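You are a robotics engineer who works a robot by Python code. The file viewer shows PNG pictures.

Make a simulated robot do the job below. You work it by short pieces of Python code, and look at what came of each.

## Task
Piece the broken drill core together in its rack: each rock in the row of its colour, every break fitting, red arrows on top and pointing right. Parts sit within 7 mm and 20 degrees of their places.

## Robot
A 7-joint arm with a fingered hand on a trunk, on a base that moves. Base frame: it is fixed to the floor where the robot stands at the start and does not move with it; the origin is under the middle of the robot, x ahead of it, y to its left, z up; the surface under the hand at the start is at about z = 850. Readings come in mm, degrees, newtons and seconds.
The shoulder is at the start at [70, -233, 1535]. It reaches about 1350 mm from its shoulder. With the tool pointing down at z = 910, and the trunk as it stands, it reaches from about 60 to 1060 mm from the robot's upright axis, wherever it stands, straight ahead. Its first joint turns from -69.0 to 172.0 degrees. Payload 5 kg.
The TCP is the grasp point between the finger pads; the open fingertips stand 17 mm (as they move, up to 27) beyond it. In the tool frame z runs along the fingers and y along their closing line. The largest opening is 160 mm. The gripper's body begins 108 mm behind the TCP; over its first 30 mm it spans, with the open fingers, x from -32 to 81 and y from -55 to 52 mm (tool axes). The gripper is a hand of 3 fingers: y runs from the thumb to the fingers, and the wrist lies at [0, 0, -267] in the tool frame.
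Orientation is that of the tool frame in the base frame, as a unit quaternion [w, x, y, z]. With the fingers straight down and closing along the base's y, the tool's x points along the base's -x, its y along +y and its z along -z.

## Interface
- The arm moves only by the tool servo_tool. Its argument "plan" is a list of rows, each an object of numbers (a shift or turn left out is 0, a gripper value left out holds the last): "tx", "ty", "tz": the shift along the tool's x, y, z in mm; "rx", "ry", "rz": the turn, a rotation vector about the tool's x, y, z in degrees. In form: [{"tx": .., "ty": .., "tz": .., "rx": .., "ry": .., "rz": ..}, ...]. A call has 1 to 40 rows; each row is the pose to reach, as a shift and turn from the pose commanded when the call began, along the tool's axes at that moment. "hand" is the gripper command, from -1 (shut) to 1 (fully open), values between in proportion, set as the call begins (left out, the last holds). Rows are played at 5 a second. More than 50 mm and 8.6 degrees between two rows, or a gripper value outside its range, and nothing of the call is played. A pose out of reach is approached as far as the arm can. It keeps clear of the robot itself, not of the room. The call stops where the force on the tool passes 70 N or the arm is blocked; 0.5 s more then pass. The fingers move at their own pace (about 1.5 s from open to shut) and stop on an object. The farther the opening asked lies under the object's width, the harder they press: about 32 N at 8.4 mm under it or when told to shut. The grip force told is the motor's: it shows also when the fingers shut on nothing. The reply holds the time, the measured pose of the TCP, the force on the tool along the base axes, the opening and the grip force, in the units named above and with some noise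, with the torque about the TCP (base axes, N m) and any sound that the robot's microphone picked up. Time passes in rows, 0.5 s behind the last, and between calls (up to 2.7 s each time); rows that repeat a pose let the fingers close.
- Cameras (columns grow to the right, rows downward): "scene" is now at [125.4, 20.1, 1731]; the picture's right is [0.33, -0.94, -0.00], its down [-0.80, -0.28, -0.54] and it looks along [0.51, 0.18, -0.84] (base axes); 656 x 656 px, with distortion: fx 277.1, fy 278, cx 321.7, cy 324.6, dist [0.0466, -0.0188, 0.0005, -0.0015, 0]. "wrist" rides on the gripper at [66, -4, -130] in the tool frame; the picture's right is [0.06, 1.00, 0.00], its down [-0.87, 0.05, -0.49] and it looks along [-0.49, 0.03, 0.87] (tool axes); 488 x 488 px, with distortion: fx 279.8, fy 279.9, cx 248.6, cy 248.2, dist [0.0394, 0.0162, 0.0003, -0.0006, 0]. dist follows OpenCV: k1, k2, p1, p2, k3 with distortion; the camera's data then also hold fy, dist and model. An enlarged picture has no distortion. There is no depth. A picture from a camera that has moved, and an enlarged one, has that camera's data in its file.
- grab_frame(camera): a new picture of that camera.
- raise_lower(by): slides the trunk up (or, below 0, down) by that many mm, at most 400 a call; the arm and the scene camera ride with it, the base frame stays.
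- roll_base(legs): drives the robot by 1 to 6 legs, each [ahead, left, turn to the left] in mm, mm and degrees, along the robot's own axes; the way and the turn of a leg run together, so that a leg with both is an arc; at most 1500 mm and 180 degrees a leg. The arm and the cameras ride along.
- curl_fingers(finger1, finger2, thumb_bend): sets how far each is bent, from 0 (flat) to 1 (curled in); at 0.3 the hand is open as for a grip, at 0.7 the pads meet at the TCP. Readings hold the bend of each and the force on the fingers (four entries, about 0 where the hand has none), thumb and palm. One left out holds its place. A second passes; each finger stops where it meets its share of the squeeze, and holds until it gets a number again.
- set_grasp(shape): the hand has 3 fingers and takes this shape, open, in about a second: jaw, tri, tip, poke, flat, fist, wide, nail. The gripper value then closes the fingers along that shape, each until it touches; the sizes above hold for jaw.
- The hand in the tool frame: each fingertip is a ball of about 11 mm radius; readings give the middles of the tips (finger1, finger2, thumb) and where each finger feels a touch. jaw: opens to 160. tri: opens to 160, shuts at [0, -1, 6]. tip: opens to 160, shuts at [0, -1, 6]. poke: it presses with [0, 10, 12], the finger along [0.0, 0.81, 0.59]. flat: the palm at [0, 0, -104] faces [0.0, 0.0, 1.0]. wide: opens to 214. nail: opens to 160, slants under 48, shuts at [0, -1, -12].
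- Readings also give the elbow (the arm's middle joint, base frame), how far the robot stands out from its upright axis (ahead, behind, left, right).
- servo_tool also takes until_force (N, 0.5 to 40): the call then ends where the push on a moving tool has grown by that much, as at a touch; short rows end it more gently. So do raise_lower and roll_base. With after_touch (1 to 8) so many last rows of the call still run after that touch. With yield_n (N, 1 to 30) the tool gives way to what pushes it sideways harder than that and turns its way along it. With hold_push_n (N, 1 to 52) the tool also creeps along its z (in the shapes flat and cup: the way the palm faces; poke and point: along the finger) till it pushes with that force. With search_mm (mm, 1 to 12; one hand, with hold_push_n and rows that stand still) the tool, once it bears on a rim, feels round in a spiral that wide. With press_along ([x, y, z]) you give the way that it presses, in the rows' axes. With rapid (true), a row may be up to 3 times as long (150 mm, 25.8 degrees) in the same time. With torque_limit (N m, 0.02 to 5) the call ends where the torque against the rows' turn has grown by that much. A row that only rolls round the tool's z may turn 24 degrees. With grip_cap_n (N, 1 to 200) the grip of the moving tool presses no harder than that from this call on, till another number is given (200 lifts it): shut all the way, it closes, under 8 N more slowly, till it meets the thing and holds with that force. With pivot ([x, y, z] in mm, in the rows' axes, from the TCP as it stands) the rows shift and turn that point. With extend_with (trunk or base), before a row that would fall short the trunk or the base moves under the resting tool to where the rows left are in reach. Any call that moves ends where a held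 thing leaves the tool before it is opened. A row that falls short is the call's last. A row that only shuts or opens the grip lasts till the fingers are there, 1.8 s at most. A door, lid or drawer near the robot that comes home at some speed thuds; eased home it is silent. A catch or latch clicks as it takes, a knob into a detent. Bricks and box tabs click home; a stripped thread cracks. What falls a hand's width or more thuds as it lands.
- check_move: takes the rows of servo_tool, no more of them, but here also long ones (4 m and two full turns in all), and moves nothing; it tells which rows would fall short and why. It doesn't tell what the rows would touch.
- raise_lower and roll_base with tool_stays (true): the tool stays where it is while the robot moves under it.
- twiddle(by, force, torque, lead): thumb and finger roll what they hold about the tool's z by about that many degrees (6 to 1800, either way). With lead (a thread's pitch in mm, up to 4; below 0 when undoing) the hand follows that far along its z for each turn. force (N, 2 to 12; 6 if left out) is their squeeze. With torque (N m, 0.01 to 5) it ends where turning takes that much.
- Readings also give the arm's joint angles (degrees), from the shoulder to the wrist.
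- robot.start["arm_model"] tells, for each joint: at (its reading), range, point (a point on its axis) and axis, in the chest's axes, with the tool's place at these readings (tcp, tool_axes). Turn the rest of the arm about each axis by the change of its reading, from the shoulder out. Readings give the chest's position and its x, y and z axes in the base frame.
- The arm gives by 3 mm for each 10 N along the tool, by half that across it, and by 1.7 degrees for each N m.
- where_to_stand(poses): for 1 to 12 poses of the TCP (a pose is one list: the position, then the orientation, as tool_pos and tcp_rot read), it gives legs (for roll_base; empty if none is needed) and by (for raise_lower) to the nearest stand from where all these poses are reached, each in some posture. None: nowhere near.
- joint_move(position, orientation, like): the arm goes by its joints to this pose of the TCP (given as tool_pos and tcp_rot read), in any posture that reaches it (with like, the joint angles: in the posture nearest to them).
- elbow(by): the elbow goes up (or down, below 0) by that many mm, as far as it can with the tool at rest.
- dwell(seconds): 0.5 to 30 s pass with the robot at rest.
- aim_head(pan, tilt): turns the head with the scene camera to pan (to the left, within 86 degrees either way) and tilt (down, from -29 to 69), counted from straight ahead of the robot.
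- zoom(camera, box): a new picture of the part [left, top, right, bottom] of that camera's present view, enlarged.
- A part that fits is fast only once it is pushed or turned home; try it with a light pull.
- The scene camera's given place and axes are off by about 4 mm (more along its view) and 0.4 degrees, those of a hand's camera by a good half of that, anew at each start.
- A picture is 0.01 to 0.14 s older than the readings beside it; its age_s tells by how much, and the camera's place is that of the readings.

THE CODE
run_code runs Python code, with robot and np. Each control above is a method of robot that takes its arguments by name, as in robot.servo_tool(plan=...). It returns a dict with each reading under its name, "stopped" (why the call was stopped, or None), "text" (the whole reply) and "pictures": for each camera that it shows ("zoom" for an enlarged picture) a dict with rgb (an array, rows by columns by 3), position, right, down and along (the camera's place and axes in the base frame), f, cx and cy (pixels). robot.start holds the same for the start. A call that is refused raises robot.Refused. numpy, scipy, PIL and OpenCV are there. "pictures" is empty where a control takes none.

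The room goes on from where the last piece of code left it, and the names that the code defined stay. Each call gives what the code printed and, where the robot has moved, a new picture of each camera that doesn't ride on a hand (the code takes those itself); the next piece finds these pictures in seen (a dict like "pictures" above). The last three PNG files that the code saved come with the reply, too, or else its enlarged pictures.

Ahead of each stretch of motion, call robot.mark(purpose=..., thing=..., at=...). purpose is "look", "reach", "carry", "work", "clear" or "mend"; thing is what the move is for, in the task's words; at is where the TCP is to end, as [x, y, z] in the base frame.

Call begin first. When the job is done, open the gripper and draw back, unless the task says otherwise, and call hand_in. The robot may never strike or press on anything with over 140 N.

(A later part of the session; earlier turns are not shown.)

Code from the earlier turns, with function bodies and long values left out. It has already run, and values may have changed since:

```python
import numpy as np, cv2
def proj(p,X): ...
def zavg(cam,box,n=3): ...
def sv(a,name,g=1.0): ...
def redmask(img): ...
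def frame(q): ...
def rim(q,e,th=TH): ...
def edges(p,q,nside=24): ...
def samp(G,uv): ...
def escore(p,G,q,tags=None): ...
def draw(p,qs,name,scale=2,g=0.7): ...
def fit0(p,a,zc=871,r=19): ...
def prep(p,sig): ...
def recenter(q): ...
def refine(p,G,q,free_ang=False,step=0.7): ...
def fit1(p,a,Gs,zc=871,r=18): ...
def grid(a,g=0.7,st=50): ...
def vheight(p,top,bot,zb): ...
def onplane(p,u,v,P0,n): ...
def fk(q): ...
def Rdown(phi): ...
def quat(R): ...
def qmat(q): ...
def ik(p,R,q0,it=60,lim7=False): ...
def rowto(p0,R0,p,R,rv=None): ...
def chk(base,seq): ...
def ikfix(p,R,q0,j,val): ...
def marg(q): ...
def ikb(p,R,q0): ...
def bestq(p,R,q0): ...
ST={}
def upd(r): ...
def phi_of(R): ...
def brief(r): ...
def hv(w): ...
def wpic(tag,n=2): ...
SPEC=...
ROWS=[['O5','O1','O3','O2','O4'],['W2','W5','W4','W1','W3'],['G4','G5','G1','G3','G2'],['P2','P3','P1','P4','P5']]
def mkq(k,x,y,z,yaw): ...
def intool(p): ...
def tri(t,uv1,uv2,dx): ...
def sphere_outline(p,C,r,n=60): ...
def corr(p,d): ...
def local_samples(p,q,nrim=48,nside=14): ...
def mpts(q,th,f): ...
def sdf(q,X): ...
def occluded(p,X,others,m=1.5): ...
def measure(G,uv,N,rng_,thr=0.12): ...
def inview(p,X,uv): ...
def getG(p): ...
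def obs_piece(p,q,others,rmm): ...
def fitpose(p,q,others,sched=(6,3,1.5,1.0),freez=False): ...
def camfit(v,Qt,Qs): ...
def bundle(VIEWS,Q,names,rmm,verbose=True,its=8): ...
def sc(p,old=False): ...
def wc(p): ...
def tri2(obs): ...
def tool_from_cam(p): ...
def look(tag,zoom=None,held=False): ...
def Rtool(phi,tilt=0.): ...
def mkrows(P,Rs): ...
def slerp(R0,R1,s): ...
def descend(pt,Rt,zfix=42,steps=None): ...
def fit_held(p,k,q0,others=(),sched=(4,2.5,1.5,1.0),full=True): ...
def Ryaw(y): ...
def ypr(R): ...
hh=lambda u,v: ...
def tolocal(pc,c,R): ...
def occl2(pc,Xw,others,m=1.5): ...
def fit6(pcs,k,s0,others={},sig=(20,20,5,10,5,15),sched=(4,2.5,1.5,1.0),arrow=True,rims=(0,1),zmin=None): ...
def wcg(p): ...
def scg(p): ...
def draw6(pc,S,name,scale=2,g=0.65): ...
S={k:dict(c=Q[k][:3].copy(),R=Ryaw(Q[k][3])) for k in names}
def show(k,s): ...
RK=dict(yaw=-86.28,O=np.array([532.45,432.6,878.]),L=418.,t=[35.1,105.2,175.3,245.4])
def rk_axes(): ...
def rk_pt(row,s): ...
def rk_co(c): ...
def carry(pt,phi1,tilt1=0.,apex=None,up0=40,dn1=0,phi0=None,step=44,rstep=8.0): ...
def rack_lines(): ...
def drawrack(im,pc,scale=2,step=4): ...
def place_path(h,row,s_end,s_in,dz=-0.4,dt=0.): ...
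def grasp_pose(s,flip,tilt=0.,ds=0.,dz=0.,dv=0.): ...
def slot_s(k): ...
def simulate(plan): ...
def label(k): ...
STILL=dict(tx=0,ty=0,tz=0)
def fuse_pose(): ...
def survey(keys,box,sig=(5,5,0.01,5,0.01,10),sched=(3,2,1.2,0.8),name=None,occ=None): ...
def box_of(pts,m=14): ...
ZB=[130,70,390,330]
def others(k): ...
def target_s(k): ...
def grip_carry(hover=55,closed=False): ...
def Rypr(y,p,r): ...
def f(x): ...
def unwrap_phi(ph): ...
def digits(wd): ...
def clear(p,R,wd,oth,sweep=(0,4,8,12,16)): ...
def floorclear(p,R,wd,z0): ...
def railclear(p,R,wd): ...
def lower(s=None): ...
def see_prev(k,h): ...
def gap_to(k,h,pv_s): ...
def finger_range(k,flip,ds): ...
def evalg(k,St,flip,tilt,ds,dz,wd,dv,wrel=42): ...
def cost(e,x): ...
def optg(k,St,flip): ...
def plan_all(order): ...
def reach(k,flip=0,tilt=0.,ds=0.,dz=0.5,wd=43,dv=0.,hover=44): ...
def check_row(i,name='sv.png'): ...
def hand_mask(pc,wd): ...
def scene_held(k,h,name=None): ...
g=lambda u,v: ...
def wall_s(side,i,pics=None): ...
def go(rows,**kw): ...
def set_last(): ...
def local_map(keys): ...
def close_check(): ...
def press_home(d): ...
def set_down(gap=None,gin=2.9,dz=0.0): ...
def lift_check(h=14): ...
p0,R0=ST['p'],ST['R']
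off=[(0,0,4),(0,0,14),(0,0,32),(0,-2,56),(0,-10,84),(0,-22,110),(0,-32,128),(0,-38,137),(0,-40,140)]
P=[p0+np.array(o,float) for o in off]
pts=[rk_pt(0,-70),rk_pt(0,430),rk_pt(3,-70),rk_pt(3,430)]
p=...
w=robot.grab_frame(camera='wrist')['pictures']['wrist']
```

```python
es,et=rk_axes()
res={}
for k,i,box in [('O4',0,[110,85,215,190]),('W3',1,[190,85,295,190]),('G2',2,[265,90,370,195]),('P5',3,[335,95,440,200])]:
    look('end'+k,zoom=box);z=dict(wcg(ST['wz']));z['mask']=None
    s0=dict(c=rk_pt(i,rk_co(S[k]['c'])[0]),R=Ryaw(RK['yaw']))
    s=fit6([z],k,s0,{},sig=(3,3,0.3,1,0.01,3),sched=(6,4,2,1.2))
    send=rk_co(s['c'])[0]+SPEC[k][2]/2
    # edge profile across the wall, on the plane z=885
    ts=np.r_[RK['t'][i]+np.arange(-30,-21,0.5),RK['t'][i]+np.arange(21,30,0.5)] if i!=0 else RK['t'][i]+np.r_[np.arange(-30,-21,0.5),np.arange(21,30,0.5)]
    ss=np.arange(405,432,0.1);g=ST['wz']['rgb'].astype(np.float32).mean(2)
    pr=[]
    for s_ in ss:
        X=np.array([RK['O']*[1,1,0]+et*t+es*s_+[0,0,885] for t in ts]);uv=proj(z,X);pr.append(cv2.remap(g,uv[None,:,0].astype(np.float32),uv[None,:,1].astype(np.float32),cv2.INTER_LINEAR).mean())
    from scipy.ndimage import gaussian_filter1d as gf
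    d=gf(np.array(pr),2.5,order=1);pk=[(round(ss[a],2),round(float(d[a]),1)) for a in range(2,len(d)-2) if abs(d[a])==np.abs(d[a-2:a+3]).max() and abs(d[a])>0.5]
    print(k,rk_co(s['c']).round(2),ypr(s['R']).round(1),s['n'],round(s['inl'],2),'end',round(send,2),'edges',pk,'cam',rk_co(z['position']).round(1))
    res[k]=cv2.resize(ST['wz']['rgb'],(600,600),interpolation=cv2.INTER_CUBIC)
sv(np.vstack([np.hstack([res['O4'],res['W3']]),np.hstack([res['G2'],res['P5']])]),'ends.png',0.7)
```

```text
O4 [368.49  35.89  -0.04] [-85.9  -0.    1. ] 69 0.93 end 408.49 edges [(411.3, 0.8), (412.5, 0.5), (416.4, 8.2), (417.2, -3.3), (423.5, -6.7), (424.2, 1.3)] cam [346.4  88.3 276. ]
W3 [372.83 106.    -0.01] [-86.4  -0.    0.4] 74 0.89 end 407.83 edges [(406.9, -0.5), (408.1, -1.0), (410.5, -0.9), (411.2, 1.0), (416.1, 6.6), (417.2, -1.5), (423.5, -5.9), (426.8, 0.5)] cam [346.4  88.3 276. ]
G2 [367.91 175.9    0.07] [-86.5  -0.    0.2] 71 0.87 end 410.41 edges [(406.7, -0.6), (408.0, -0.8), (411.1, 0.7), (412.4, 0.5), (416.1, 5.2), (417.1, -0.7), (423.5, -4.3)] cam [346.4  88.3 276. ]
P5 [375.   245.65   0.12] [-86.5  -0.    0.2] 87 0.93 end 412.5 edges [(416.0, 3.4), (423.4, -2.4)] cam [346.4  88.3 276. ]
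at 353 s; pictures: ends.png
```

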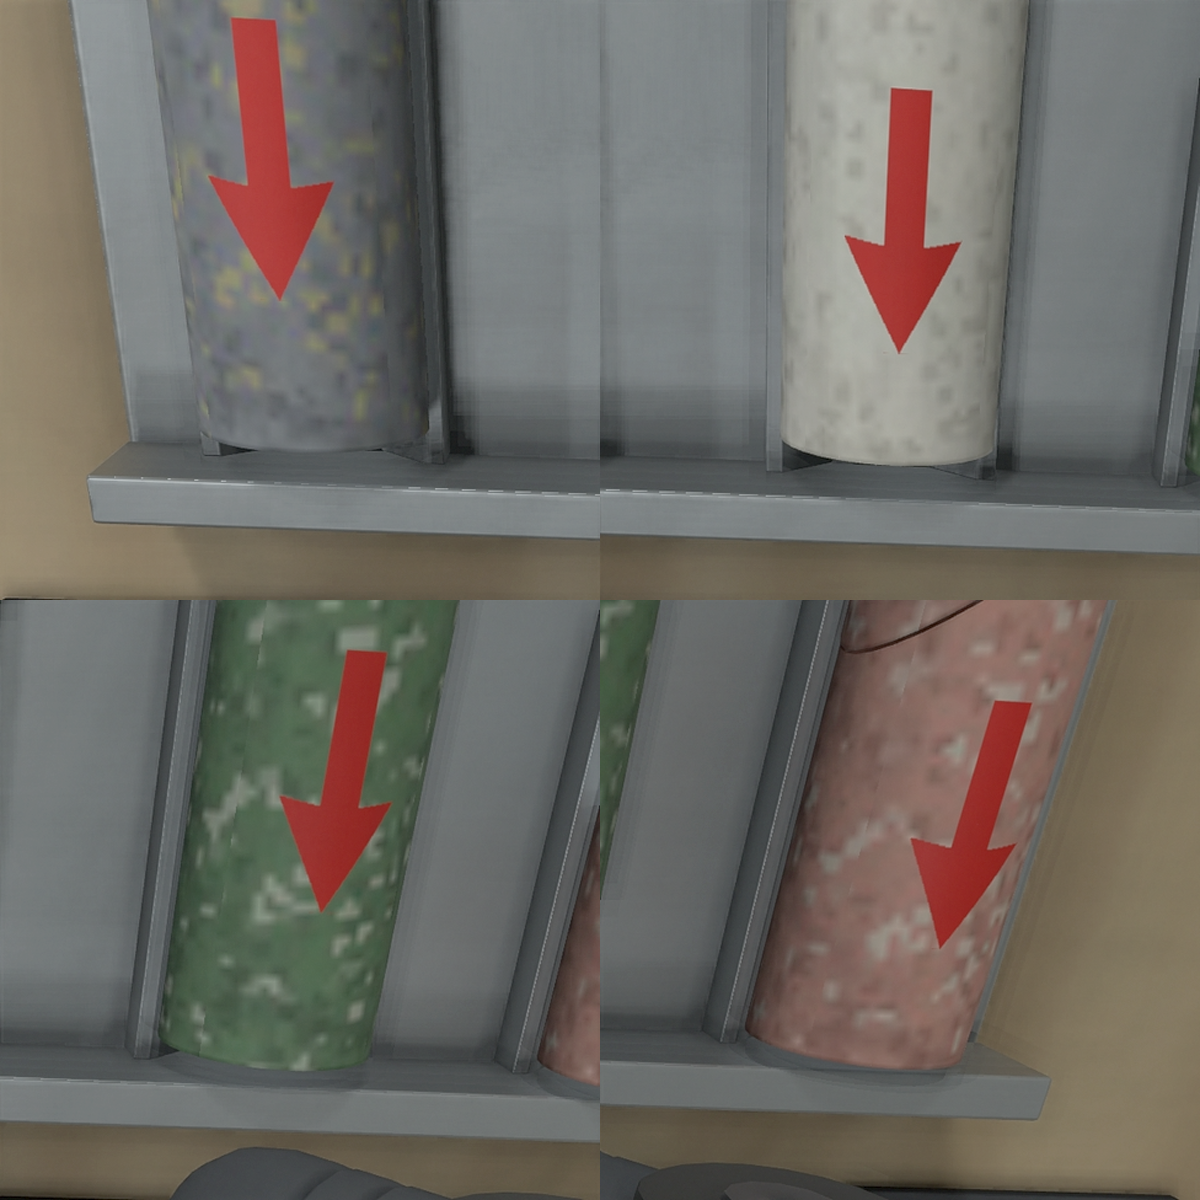

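```python
RK['L']=418.0
for k,i in [('O5',0),('O2',0),('O4',0)]: S[k]=dict(c=rk_pt(i,rk_co(S[k]['c'])[0]),R=Ryaw(RK['yaw']))
ST['G']=dict(k='W2',flip=1,tilt=-4.,ds=0.,dz=1.8,wd=41.5,dv=0.)
p,R=grasp_pose(S['W2'],1,-4.,0,1.8,0)
p0,R0=ST['p'],ST['R'];pt=p+[0,0,44]
n=13;u=np.linspace(0,1,n+1)[1:];sx=u*u*(3-2*u);sz=np.clip((u-0.15)/0.85,0,1);sz=sz*sz*(3-2*sz)
P=[np.r_[p0[:2]+(pt-p0)[:2]*a,p0[2]+(pt-p0)[2]*b] for a,b in zip(sx,sz)];Rs=[slerp(R0,R,a) for a in sx]
rows=mkrows(P,Rs)
pO,RO=grasp_pose(S['O5'],1,-4.,-2,1.8,0)
print(robot.check_move(plan=mkrows(P+[p,p+[0,0,40],pO+[0,0,44],pO],Rs+[R,R,RO,RO]))['text'])
print(evalg('O5',S,1,-4,-2,1.8,42,0),evalg('W2',S,1,-4,0,1.8,42,0))
robot.mark(purpose='reach',thing=label('W2'),at=p.round(1).tolist())
r=go(rows)
w=look('W2again',zoom=ZB)
s=fit6([wcg(ST['wz'])],'W2',S['W2'],others('W2'),sig=(5,5,0.5,5,0.01,10));show('map',S['W2']);show('seen',s)
draw6(wc(w),{**S,'W2':s},'w.png');print(r['fingertips'])
```

```text
every row is in reach
fingertips at the last pose, as now bent (base frame): [[600.0, 416.0, 880.0], [602.0, 386.0, 881.0], [537.0, 396.0, 877.0]]
{'own': (3.1, 2.9), 'nb': (2.4, 40.0), 'fl': 10.2, 'nb2': (3.3, 72.8), 'rl': (4.7, 1.8, 3.0), 'end': 9.4} {'own': (3.1, 2.9), 'nb': (1.9, 4.1), 'fl': 10.2, 'nb2': (3.0, 3.3), 'rl': (4.7, 1.8, 3.0), 'end': 30.0}
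t 355.7 pos [641.1, 394.9, 929.5] phi 93.72 z [ 0.0764 -0.0003] F [-0.4, -0.9, 0.3] w 40.8 g 0.1 q [75.9, 38.5, -105.5, 118.6, -72.7, -25.7, 164.2] stop None
map [640.64 393.68 878.  ] ypr [-86.12  -0.    -0.03] 73 0.114 0.9
seen [640.14 394.97 877.9 ] ypr [-86.35  -0.     0.04] 68 0.091 0.85
[[15.4, 31.0, 7.1], [-14.7, 31.9, 6.8], [-0.1, -33.3, 5.0]]
at 356 s; pictures: scene, w.png
```

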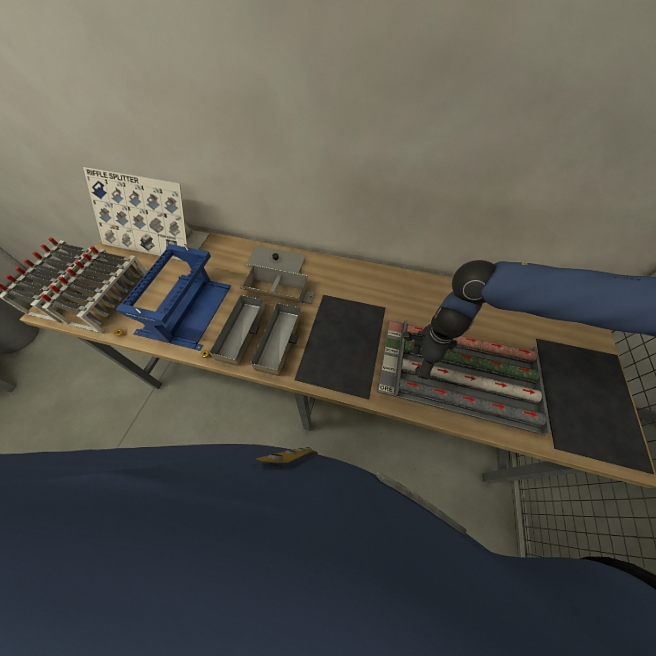

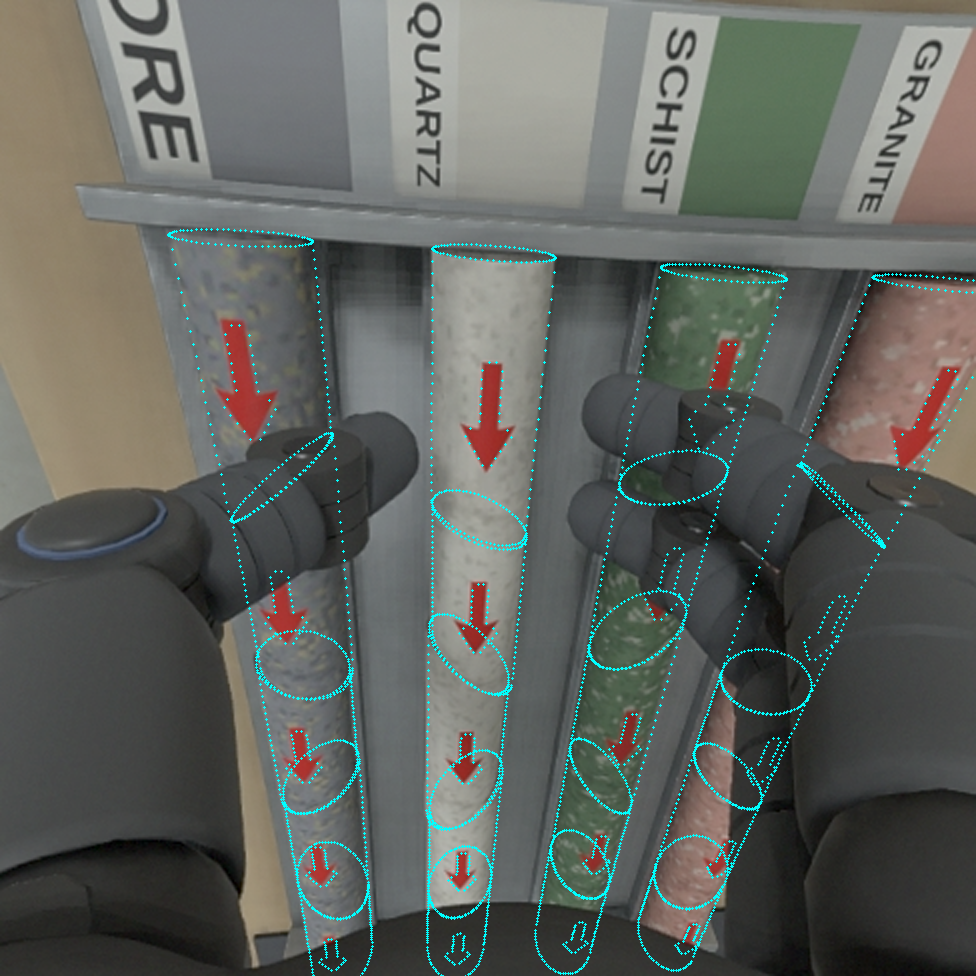

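```python
ST['G'].update(dz=2.3,dv=-0.2)
def lower_row(s):
    G_=ST['G'];k=G_['k'];t=dict(c=s['c'],R=Ryaw(RK['yaw']))
    p,R=grasp_pose(t,G_['flip'],G_['tilt'],G_['ds'],G_['dz'],G_['dv'])
    p0,R0=ST['p'],ST['R'];H=p0[2]-p[2];n=int(np.ceil(H/4.9));zs=np.r_[np.linspace(0,H-1.5,n+1)[1:],H]
    cs=np.minimum(1,zs/max(H-28,8));P=[np.r_[p0[:2]+(p-p0)[:2]*c,p0[2]-z] for z,c in zip(zs,cs)];Rs=[slerp(R0,R,c) for c in cs]
    r=upd(robot.servo_tool(plan=mkrows(P,Rs),until_force=3));brief(r)
    w=look(k+'low2',zoom=ZB);z=dict(wcg(ST['wz']));z['mask']=None
    s2=fit6([z],k,t,{},sig=(3,3,0.7,2,0.01,5));ST['low']=s2
    got=ST['R'].T@(s2['c']-ST['p']);want=R.T@(t['c']-p)
    print('in tool',got.round(2),'want',want.round(2),'roll',ypr(s2['R'])[2].round(1),'inl',round(s2['inl'],2),s2['n'],'fingerF',r['finger forces'],r.get('touch'))
    draw6(wc(w),{**S,k:s2},'low.png')
    assert not r['stopped'] and s2['inl']>0.65 and np.abs(got-want).max()<2.2 and abs(ypr(s2['R'])[2])<4,'not ready to close'
def close_row():
    k=ST['G']['k'];r=go([STILL,STILL],hand=hv(24));print(r.get('touch'),r['finger forces'])
    w=look(k+'grip2',zoom=ZB,held=True);z=dict(wcg(ST['wz']));z['mask']=None
    h=fit6([z],k,dict(c=ST['low']['c'],R=Ryaw(RK['yaw'])),{},sig=(3,3,1,2,1,6));show('gripped',h);print('in tool',(ST['R'].T@(h['c']-ST['p'])).round(2));ST['h']=h
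def row_tail(i,n=3):
    ks=ROWS[i][-n:];pts=[S[k]['c']+S[k]['R'][:,0]*d for k in ks for d in(-55,55)]
    o=survey(ks,box_of(pts,6),sig=(4,2,0.01,1,0.01,5),sched=(6,4,2.5,1.5,1,0.8))
    for k in o: print(' ',k,rk_co(o[k]['c']).round(2),ypr(o[k]['R']).round(1),o[k]['n'],round(o[k]['inl'],2))
    return o
lower_row(s);close_row();o0=row_tail(1)
```

```text
t 358.1 pos [639.0, 394.1, 886.8] phi 93.82 z [0.0703 0.0108] F [1.0, -0.5, 0.4] w 40.8 g 0.0 q [72.5, 38.0, -106.5, 115.0, -68.7, -27.8, 160.1] stop None
in tool [0.07 0.36 7.31] want [-0.   -0.66  7.79] roll 0.1 inl 0.79 81 fingerF [0.0, 0.1, 0.1, 0.0, 0.0, 0.0] None
t 359.5 pos [640.1, 395.6, 885.9] phi 93.82 z [0.0703 0.0108] F [0.2, 1.1, -0.7] w 31.7 g 20.1 q [72.4, 38.0, -106.5, 115.0, -68.7, -27.9, 160.0] stop None
[[14.5, 17.0, 5.8], [-14.8, 17.6, 5.2], [0.0, -17.3, 4.5]] [9.1, 8.4, 0.0, 0.0, 17.2, 0.1]
gripped [640.03 394.88 878.44] ypr [-85.87   0.06  -0.13] 80 0.146 0.79
in tool [-0.49 -0.11  6.7 ]
  W4 [207.75 104.22  -0.01] [-86.2   0.    0.4] 58 0.97
  W1 [296.98 105.81  -0.  ] [-86.4   0.    0.6] 48 0.94
  W3 [374.93 105.62  -0.  ] [-86.4  -0.    0.2] 68 0.88
at 360 s; pictures: scene, low.png
```

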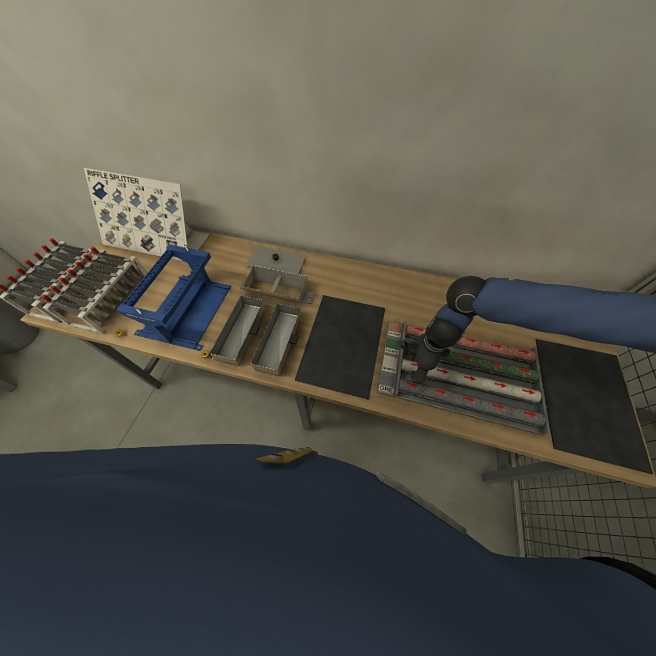

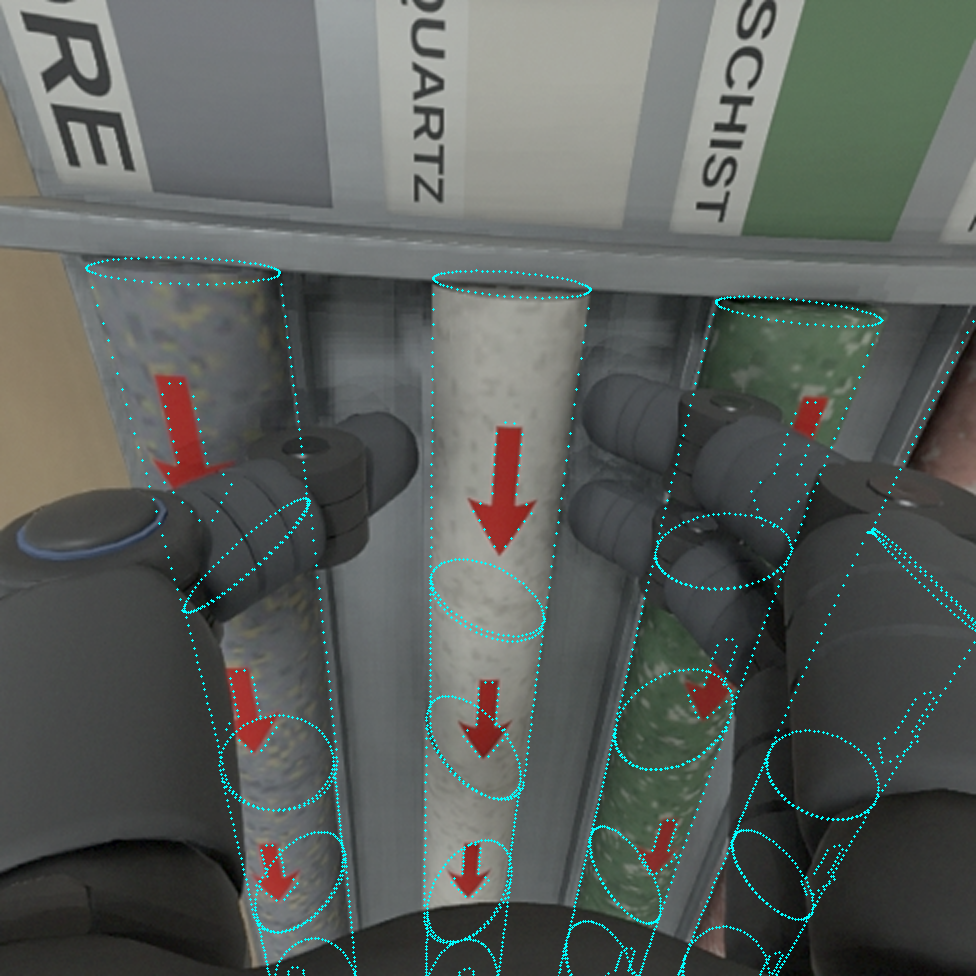

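```python
def slide(d,k):
    p0,R0=ST['p'],ST['R'];n=max(2,int(np.ceil(d/1.1)))
    robot.mark(purpose='work',thing=label(k),at=(p0+es*d).round(1).tolist())
    r=upd(robot.servo_tool(plan=mkrows([p0+es*d*(a+1)/n for a in range(n)],[R0]*n),until_force=15));brief(r);print(r['finger forces'],r['torque'])
    w=look(k+'slid',zoom=ZB,held=True);sv(cv2.resize(w['rgb'],None,fx=2,fy=2,interpolation=cv2.INTER_CUBIC),'set.png',0.65)
slide(4.6,'W2')
for k in ROWS[1]: S[k]=dict(c=S[k]['c']+es*2.5,R=Ryaw(RK['yaw']))
o1=row_tail(1)
p=zavg('scene',box_of([rk_pt(1,-10),rk_pt(1,425)],10),2);sv(cv2.resize(p['rgb'],None,fx=2,fy=2,interpolation=cv2.INTER_CUBIC),'sv.png',0.7)
```

```text
t 360.8 pos [641.1, 393.0, 886.3] phi 93.98 z [0.0703 0.0109] F [-0.7, 3.5, 0.1] w 31.3 g 19.9 q [72.4, 38.4, -106.5, 115.0, -68.5, -27.8, 159.5] stop None
[9.2, 8.4, 0.0, 0.0, 17.4, 0.1] [-0.01, -0.03, 0.0]
  W4 [210.12 104.36  -0.  ] [-86.   -0.    0.5] 53 0.96
  W1 [298.76 106.28  -0.  ] [-86.    0.    0.7] 50 0.86
  W3 [376.6  106.17  -0.01] [-86.1  -0.    0.1] 66 0.91
at 361 s; pictures: scene, set.png, sv.png
```

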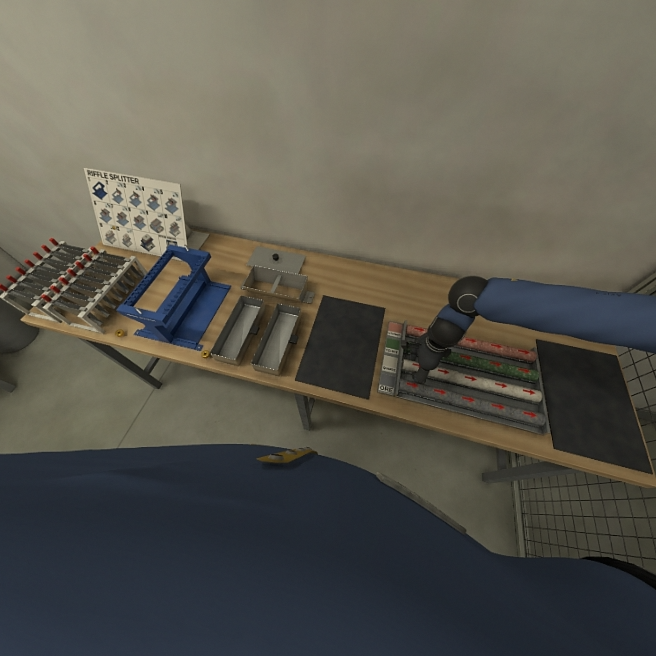

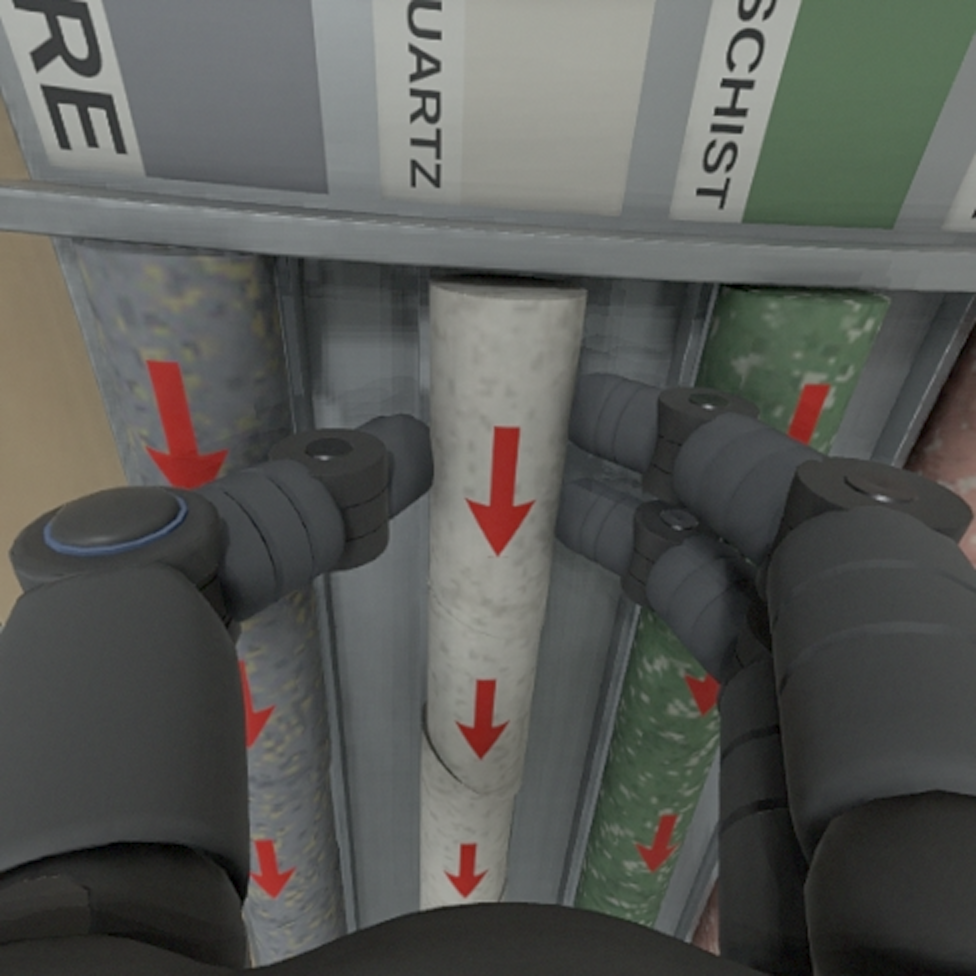

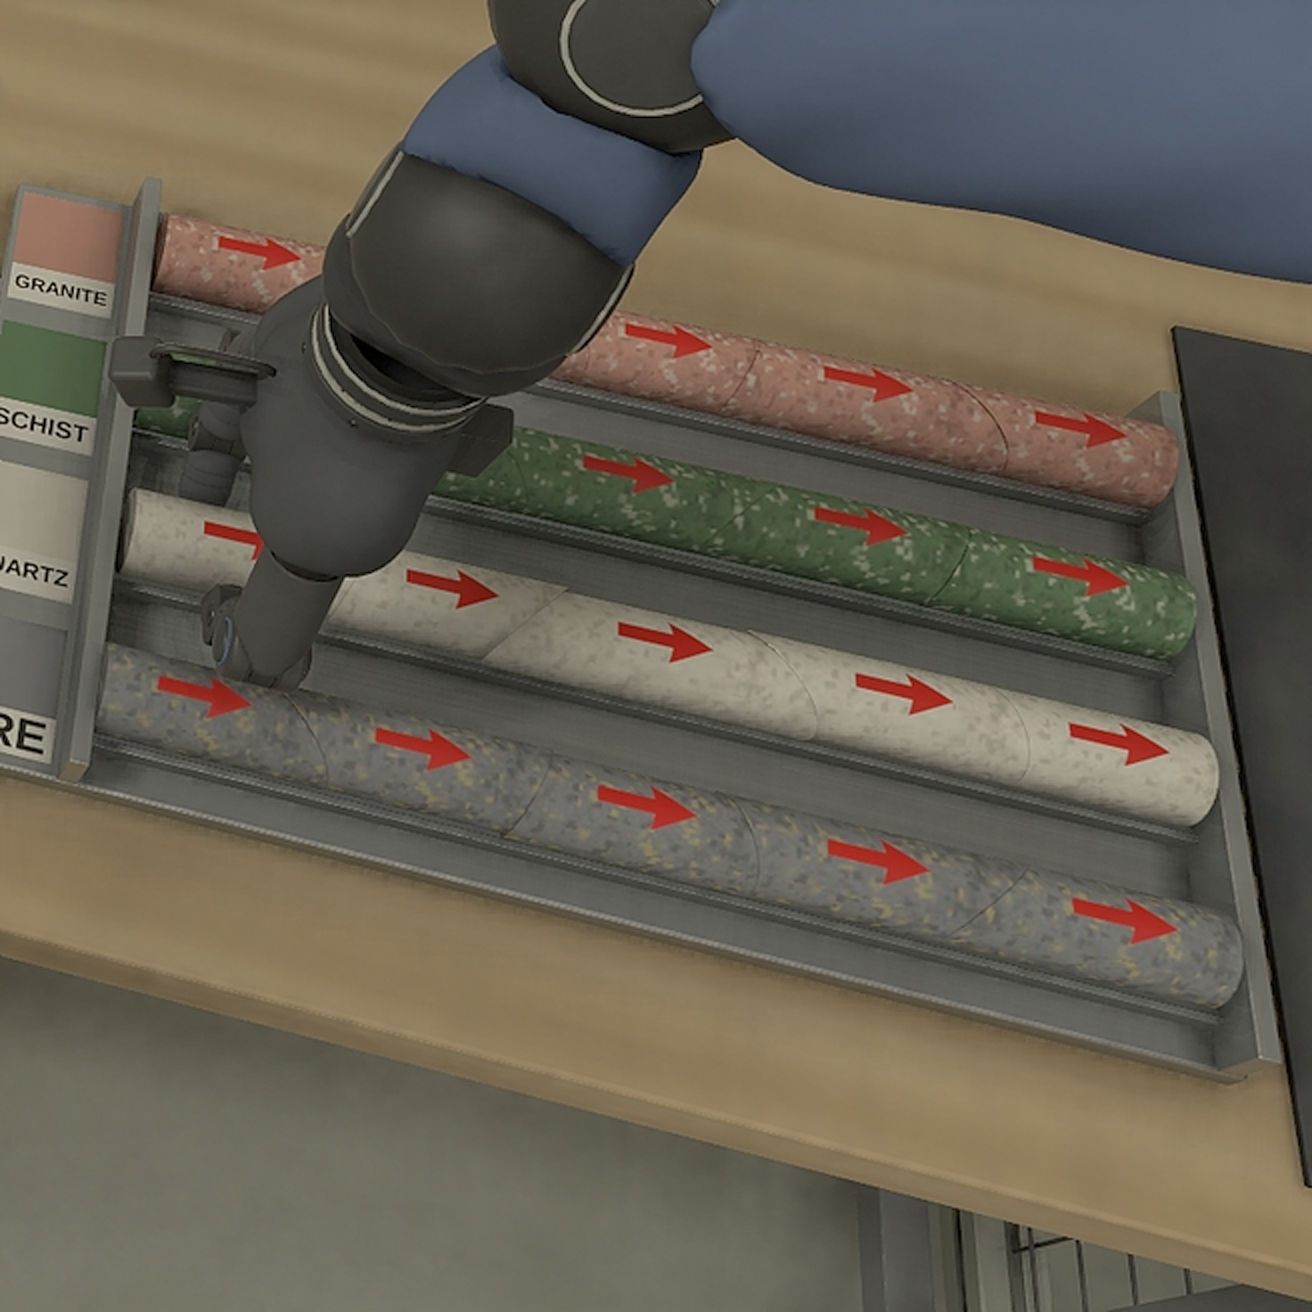

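```python
slide(1.3,'W2')
for k in o1: S[k]=dict(c=o1[k]['c']+es*1.0,R=Ryaw(RK['yaw']))
o2=row_tail(1)
hs,_=scene_held('W2',dict(c=rk_pt(1,49.8),R=Ryaw(RK['yaw'])),'sv.png');print(rk_co(hs['c']).round(2),hs['n'])
```

```text
t 361.7 pos [640.9, 390.9, 886.5] phi 93.98 z [0.0703 0.0109] F [1.0, 4.4, -0.7] w 31.3 g 19.8 q [72.4, 38.6, -106.5, 115.0, -68.5, -27.9, 159.4] stop None
[9.2, 8.5, 0.0, 0.0, 17.2, 0.0] [-0.02, 0.0, 0.0]
  W4 [211.27 104.34  -0.  ] [-86.   -0.    0.5] 61 0.95
  W1 [299.91 106.25  -0.  ] [-86.1   0.    0.4] 47 0.94
  W3 [377.69 106.21  -0.01] [-86.1   0.    0.1] 68 0.87
[ 50.14 105.4    0.02] 41
at 362 s; pictures: scene, set.png, sv.png
```

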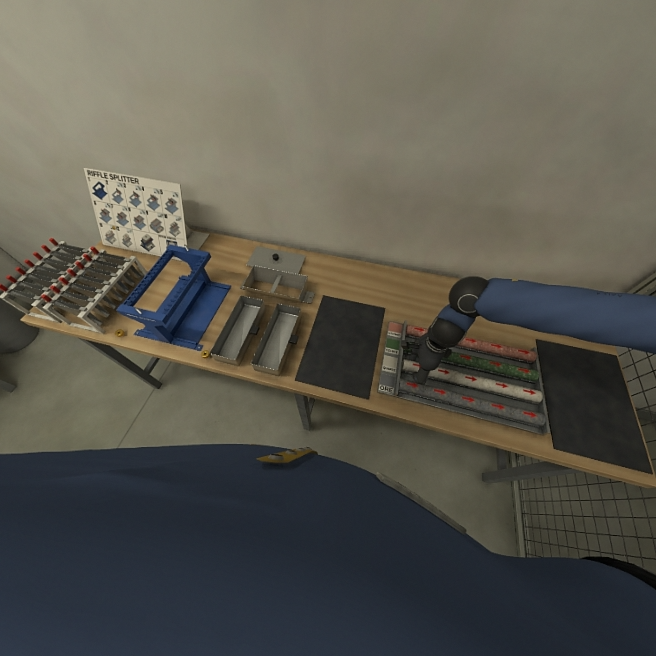

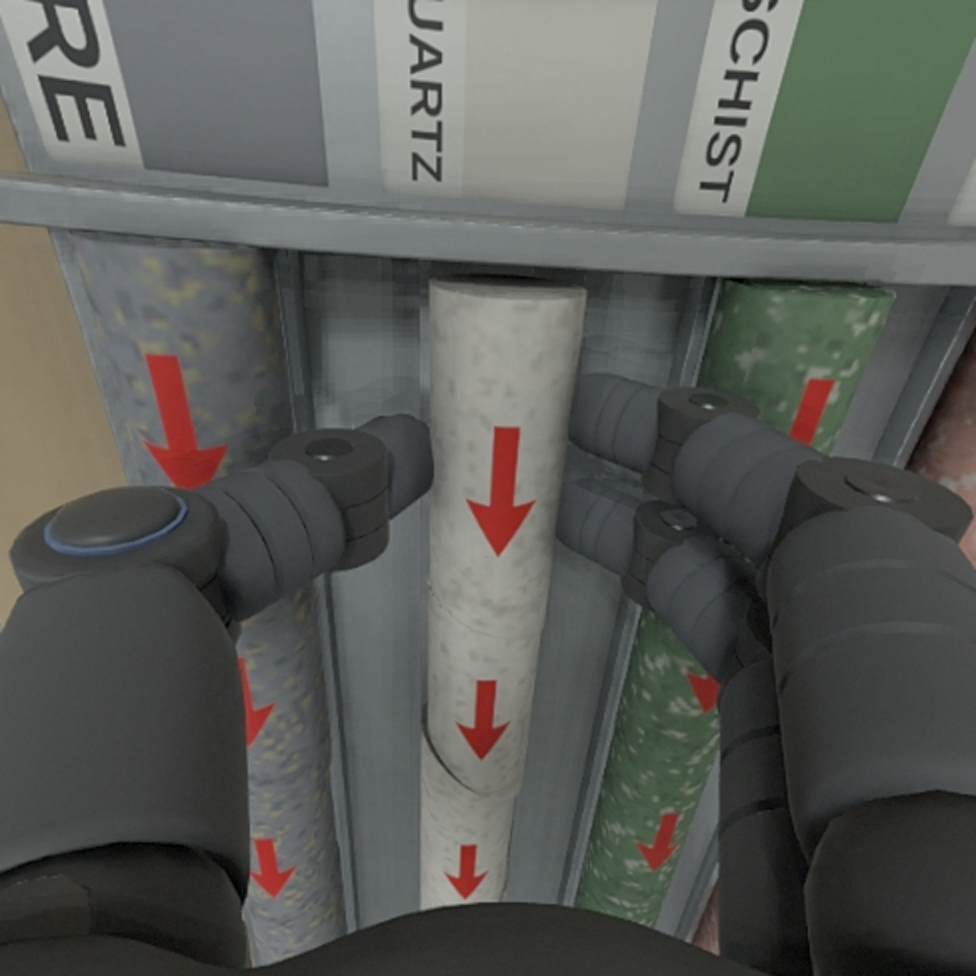

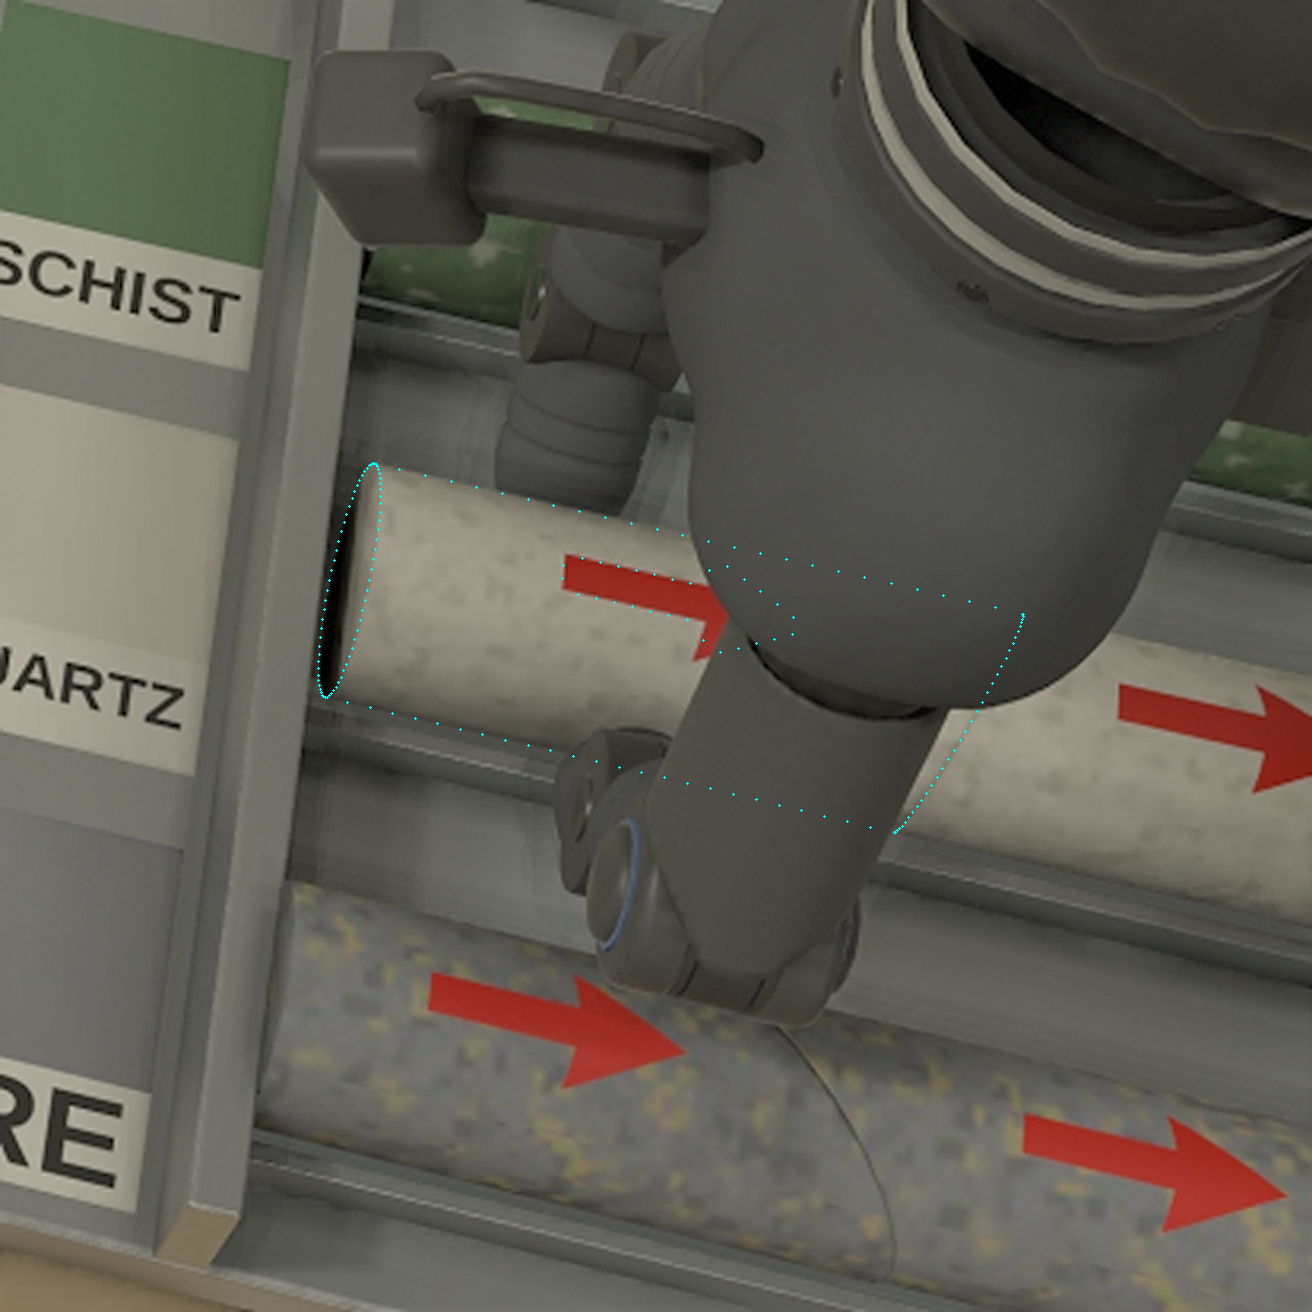

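```python
S['W2']=dict(c=hs['c']*[1,1,0]+[0,0,878],R=Ryaw(RK['yaw']));S.update(o2);S['W5']=dict(c=rk_pt(1,130.1),R=Ryaw(RK['yaw']))
ST['G']=dict(k='O5',flip=1,tilt=-4.5,ds=-1.,dz=2.3,wd=42,dv=-0.2)
p,R=grasp_pose(S['O5'],1,-4.5,-1,2.3,-0.2)
P,Rs=carry(p+[0,0,42],unwrap_phi(phi_of(R)),-4.5,apex=p[2]+47,up0=36,phi0=unwrap_phi(phi_of(ST['R'])))
robot.mark(purpose='reach',thing=label('O5'),at=p.round(1).tolist())
r=go([STILL,STILL]+mkrows(P,Rs),hand=hv(42))
w=look('O5again',zoom=ZB)
s=fit6([wcg(ST['wz'])],'O5',S['O5'],others('O5'),sig=(3,3,0.5,2,0.01,5));show('map',S['O5']);show('seen',s)
draw6(wc(w),{**S,'O5':s},'w.png');print(r['fingertips'])
```

```text
t 364.5 pos [569.6, 396.5, 928.6] phi 93.81 z [0.0748 0.0039] F [-0.1, -1.0, 0.3] w 41.0 g 0.0 q [74.5, 38.6, -107.9, 126.1, -73.8, -30.3, 171.6] stop None
map [569.93 397.18 878.  ] ypr [-86.28   0.     0.  ] None 0 0
seen [570.33 398.19 878.17] ypr [-86.34  -0.     0.02] 73 0.133 0.89
[[15.1, 32.3, 7.0], [-14.5, 31.0, 5.3], [0.2, -32.6, 4.8]]
at 365 s; pictures: scene, w.png
```

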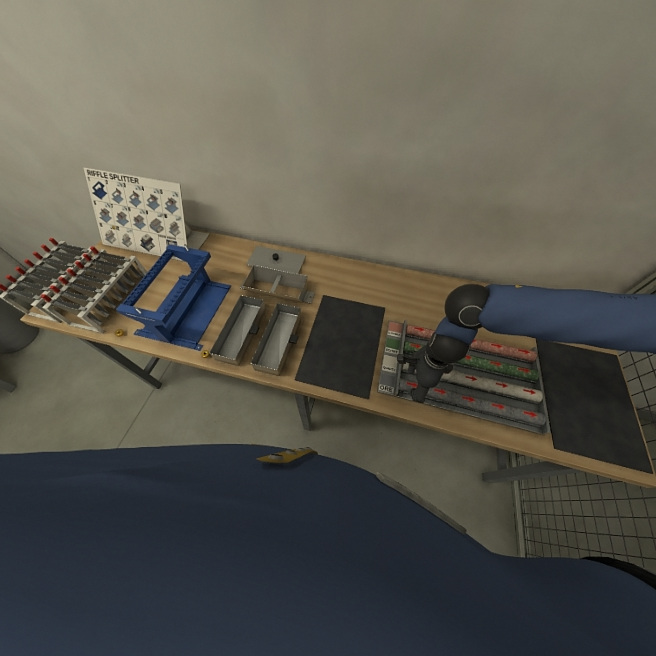

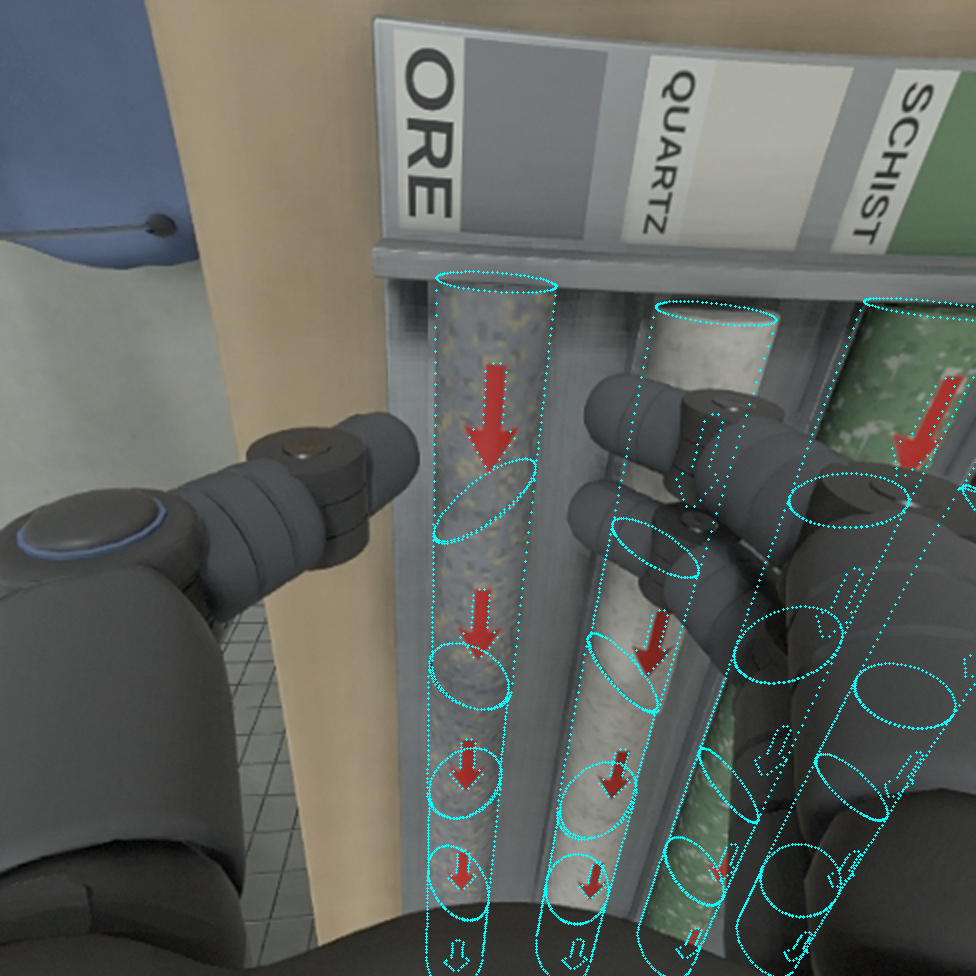

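```python
ST['G'].update(ds=0.)
lower_row(s);close_row()
assert 29<ST['r']['width']<35 and abs(ypr(ST['h']['R'])[2])<6
slide(5.6,'O5')
for k in ROWS[0]: S[k]=dict(c=S[k]['c']+es*3,R=Ryaw(RK['yaw']))
o3=row_tail(0)
hs,_=scene_held('O5',dict(c=rk_pt(0,41.8),R=Ryaw(RK['yaw'])),'sv.png');print(rk_co(hs['c']).round(2),hs['n'])
```

```text
t 366.9 pos [571.0, 400.2, 885.6] phi 93.81 z [0.0734 0.0024] F [0.2, 0.4, 0.9] w 41.0 g 0.1 q [70.9, 38.2, -108.4, 122.2, -70.7, -33.0, 167.4] stop None
in tool [-0.05 -1.12  6.38] want [-0.   -0.68  7.79] roll 0.2 inl 0.7 94 fingerF [0.1, 0.0, 0.1, 0.0, 0.0, 0.1] None
t 368.2 pos [570.7, 398.8, 885.8] phi 93.81 z [0.0734 0.0024] F [-1.6, 1.1, -0.3] w 32.0 g 20.3 q [70.8, 38.2, -108.4, 122.3, -70.7, -33.1, 167.3] stop None
[[14.4, 17.2, 6.0], [-14.8, 16.9, 5.1], [0.1, -18.1, 4.9]] [9.2, 7.8, 0.0, 0.0, 17.8, 0.1]
gripped [569.52 398.36 880.19] ypr [-86.23  -1.81   0.32] 88 0.221 0.64
in tool [ 0.74 -0.68  5.48]
t 370.0 pos [570.4, 394.2, 884.6] phi 93.74 z [0.0804 0.0069] F [-3.4, 5.5, 1.0] w 32.0 g 20.0 q [71.1, 38.6, -109.1, 122.5, -70.0, -33.5, 167.0] stop None
[9.0, 7.7, 0.0, 0.0, 19.3, 0.0] [0.06, 0.02, -0.04]
  O3 [205.04  31.83  -0.21] [-86.1   0.1  -7.4] 54 0.89
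  O2 [287.29  33.5    0.01] [-86.1  -0.   -7.5] 55 0.89
  O4 [371.71  34.85  -0.03] [-85.4   0.   -1.2] 59 0.83
[41.28 34.4  -0.02] 27
at 370 s; pictures: scene, low.png, set.png, sv.png
```

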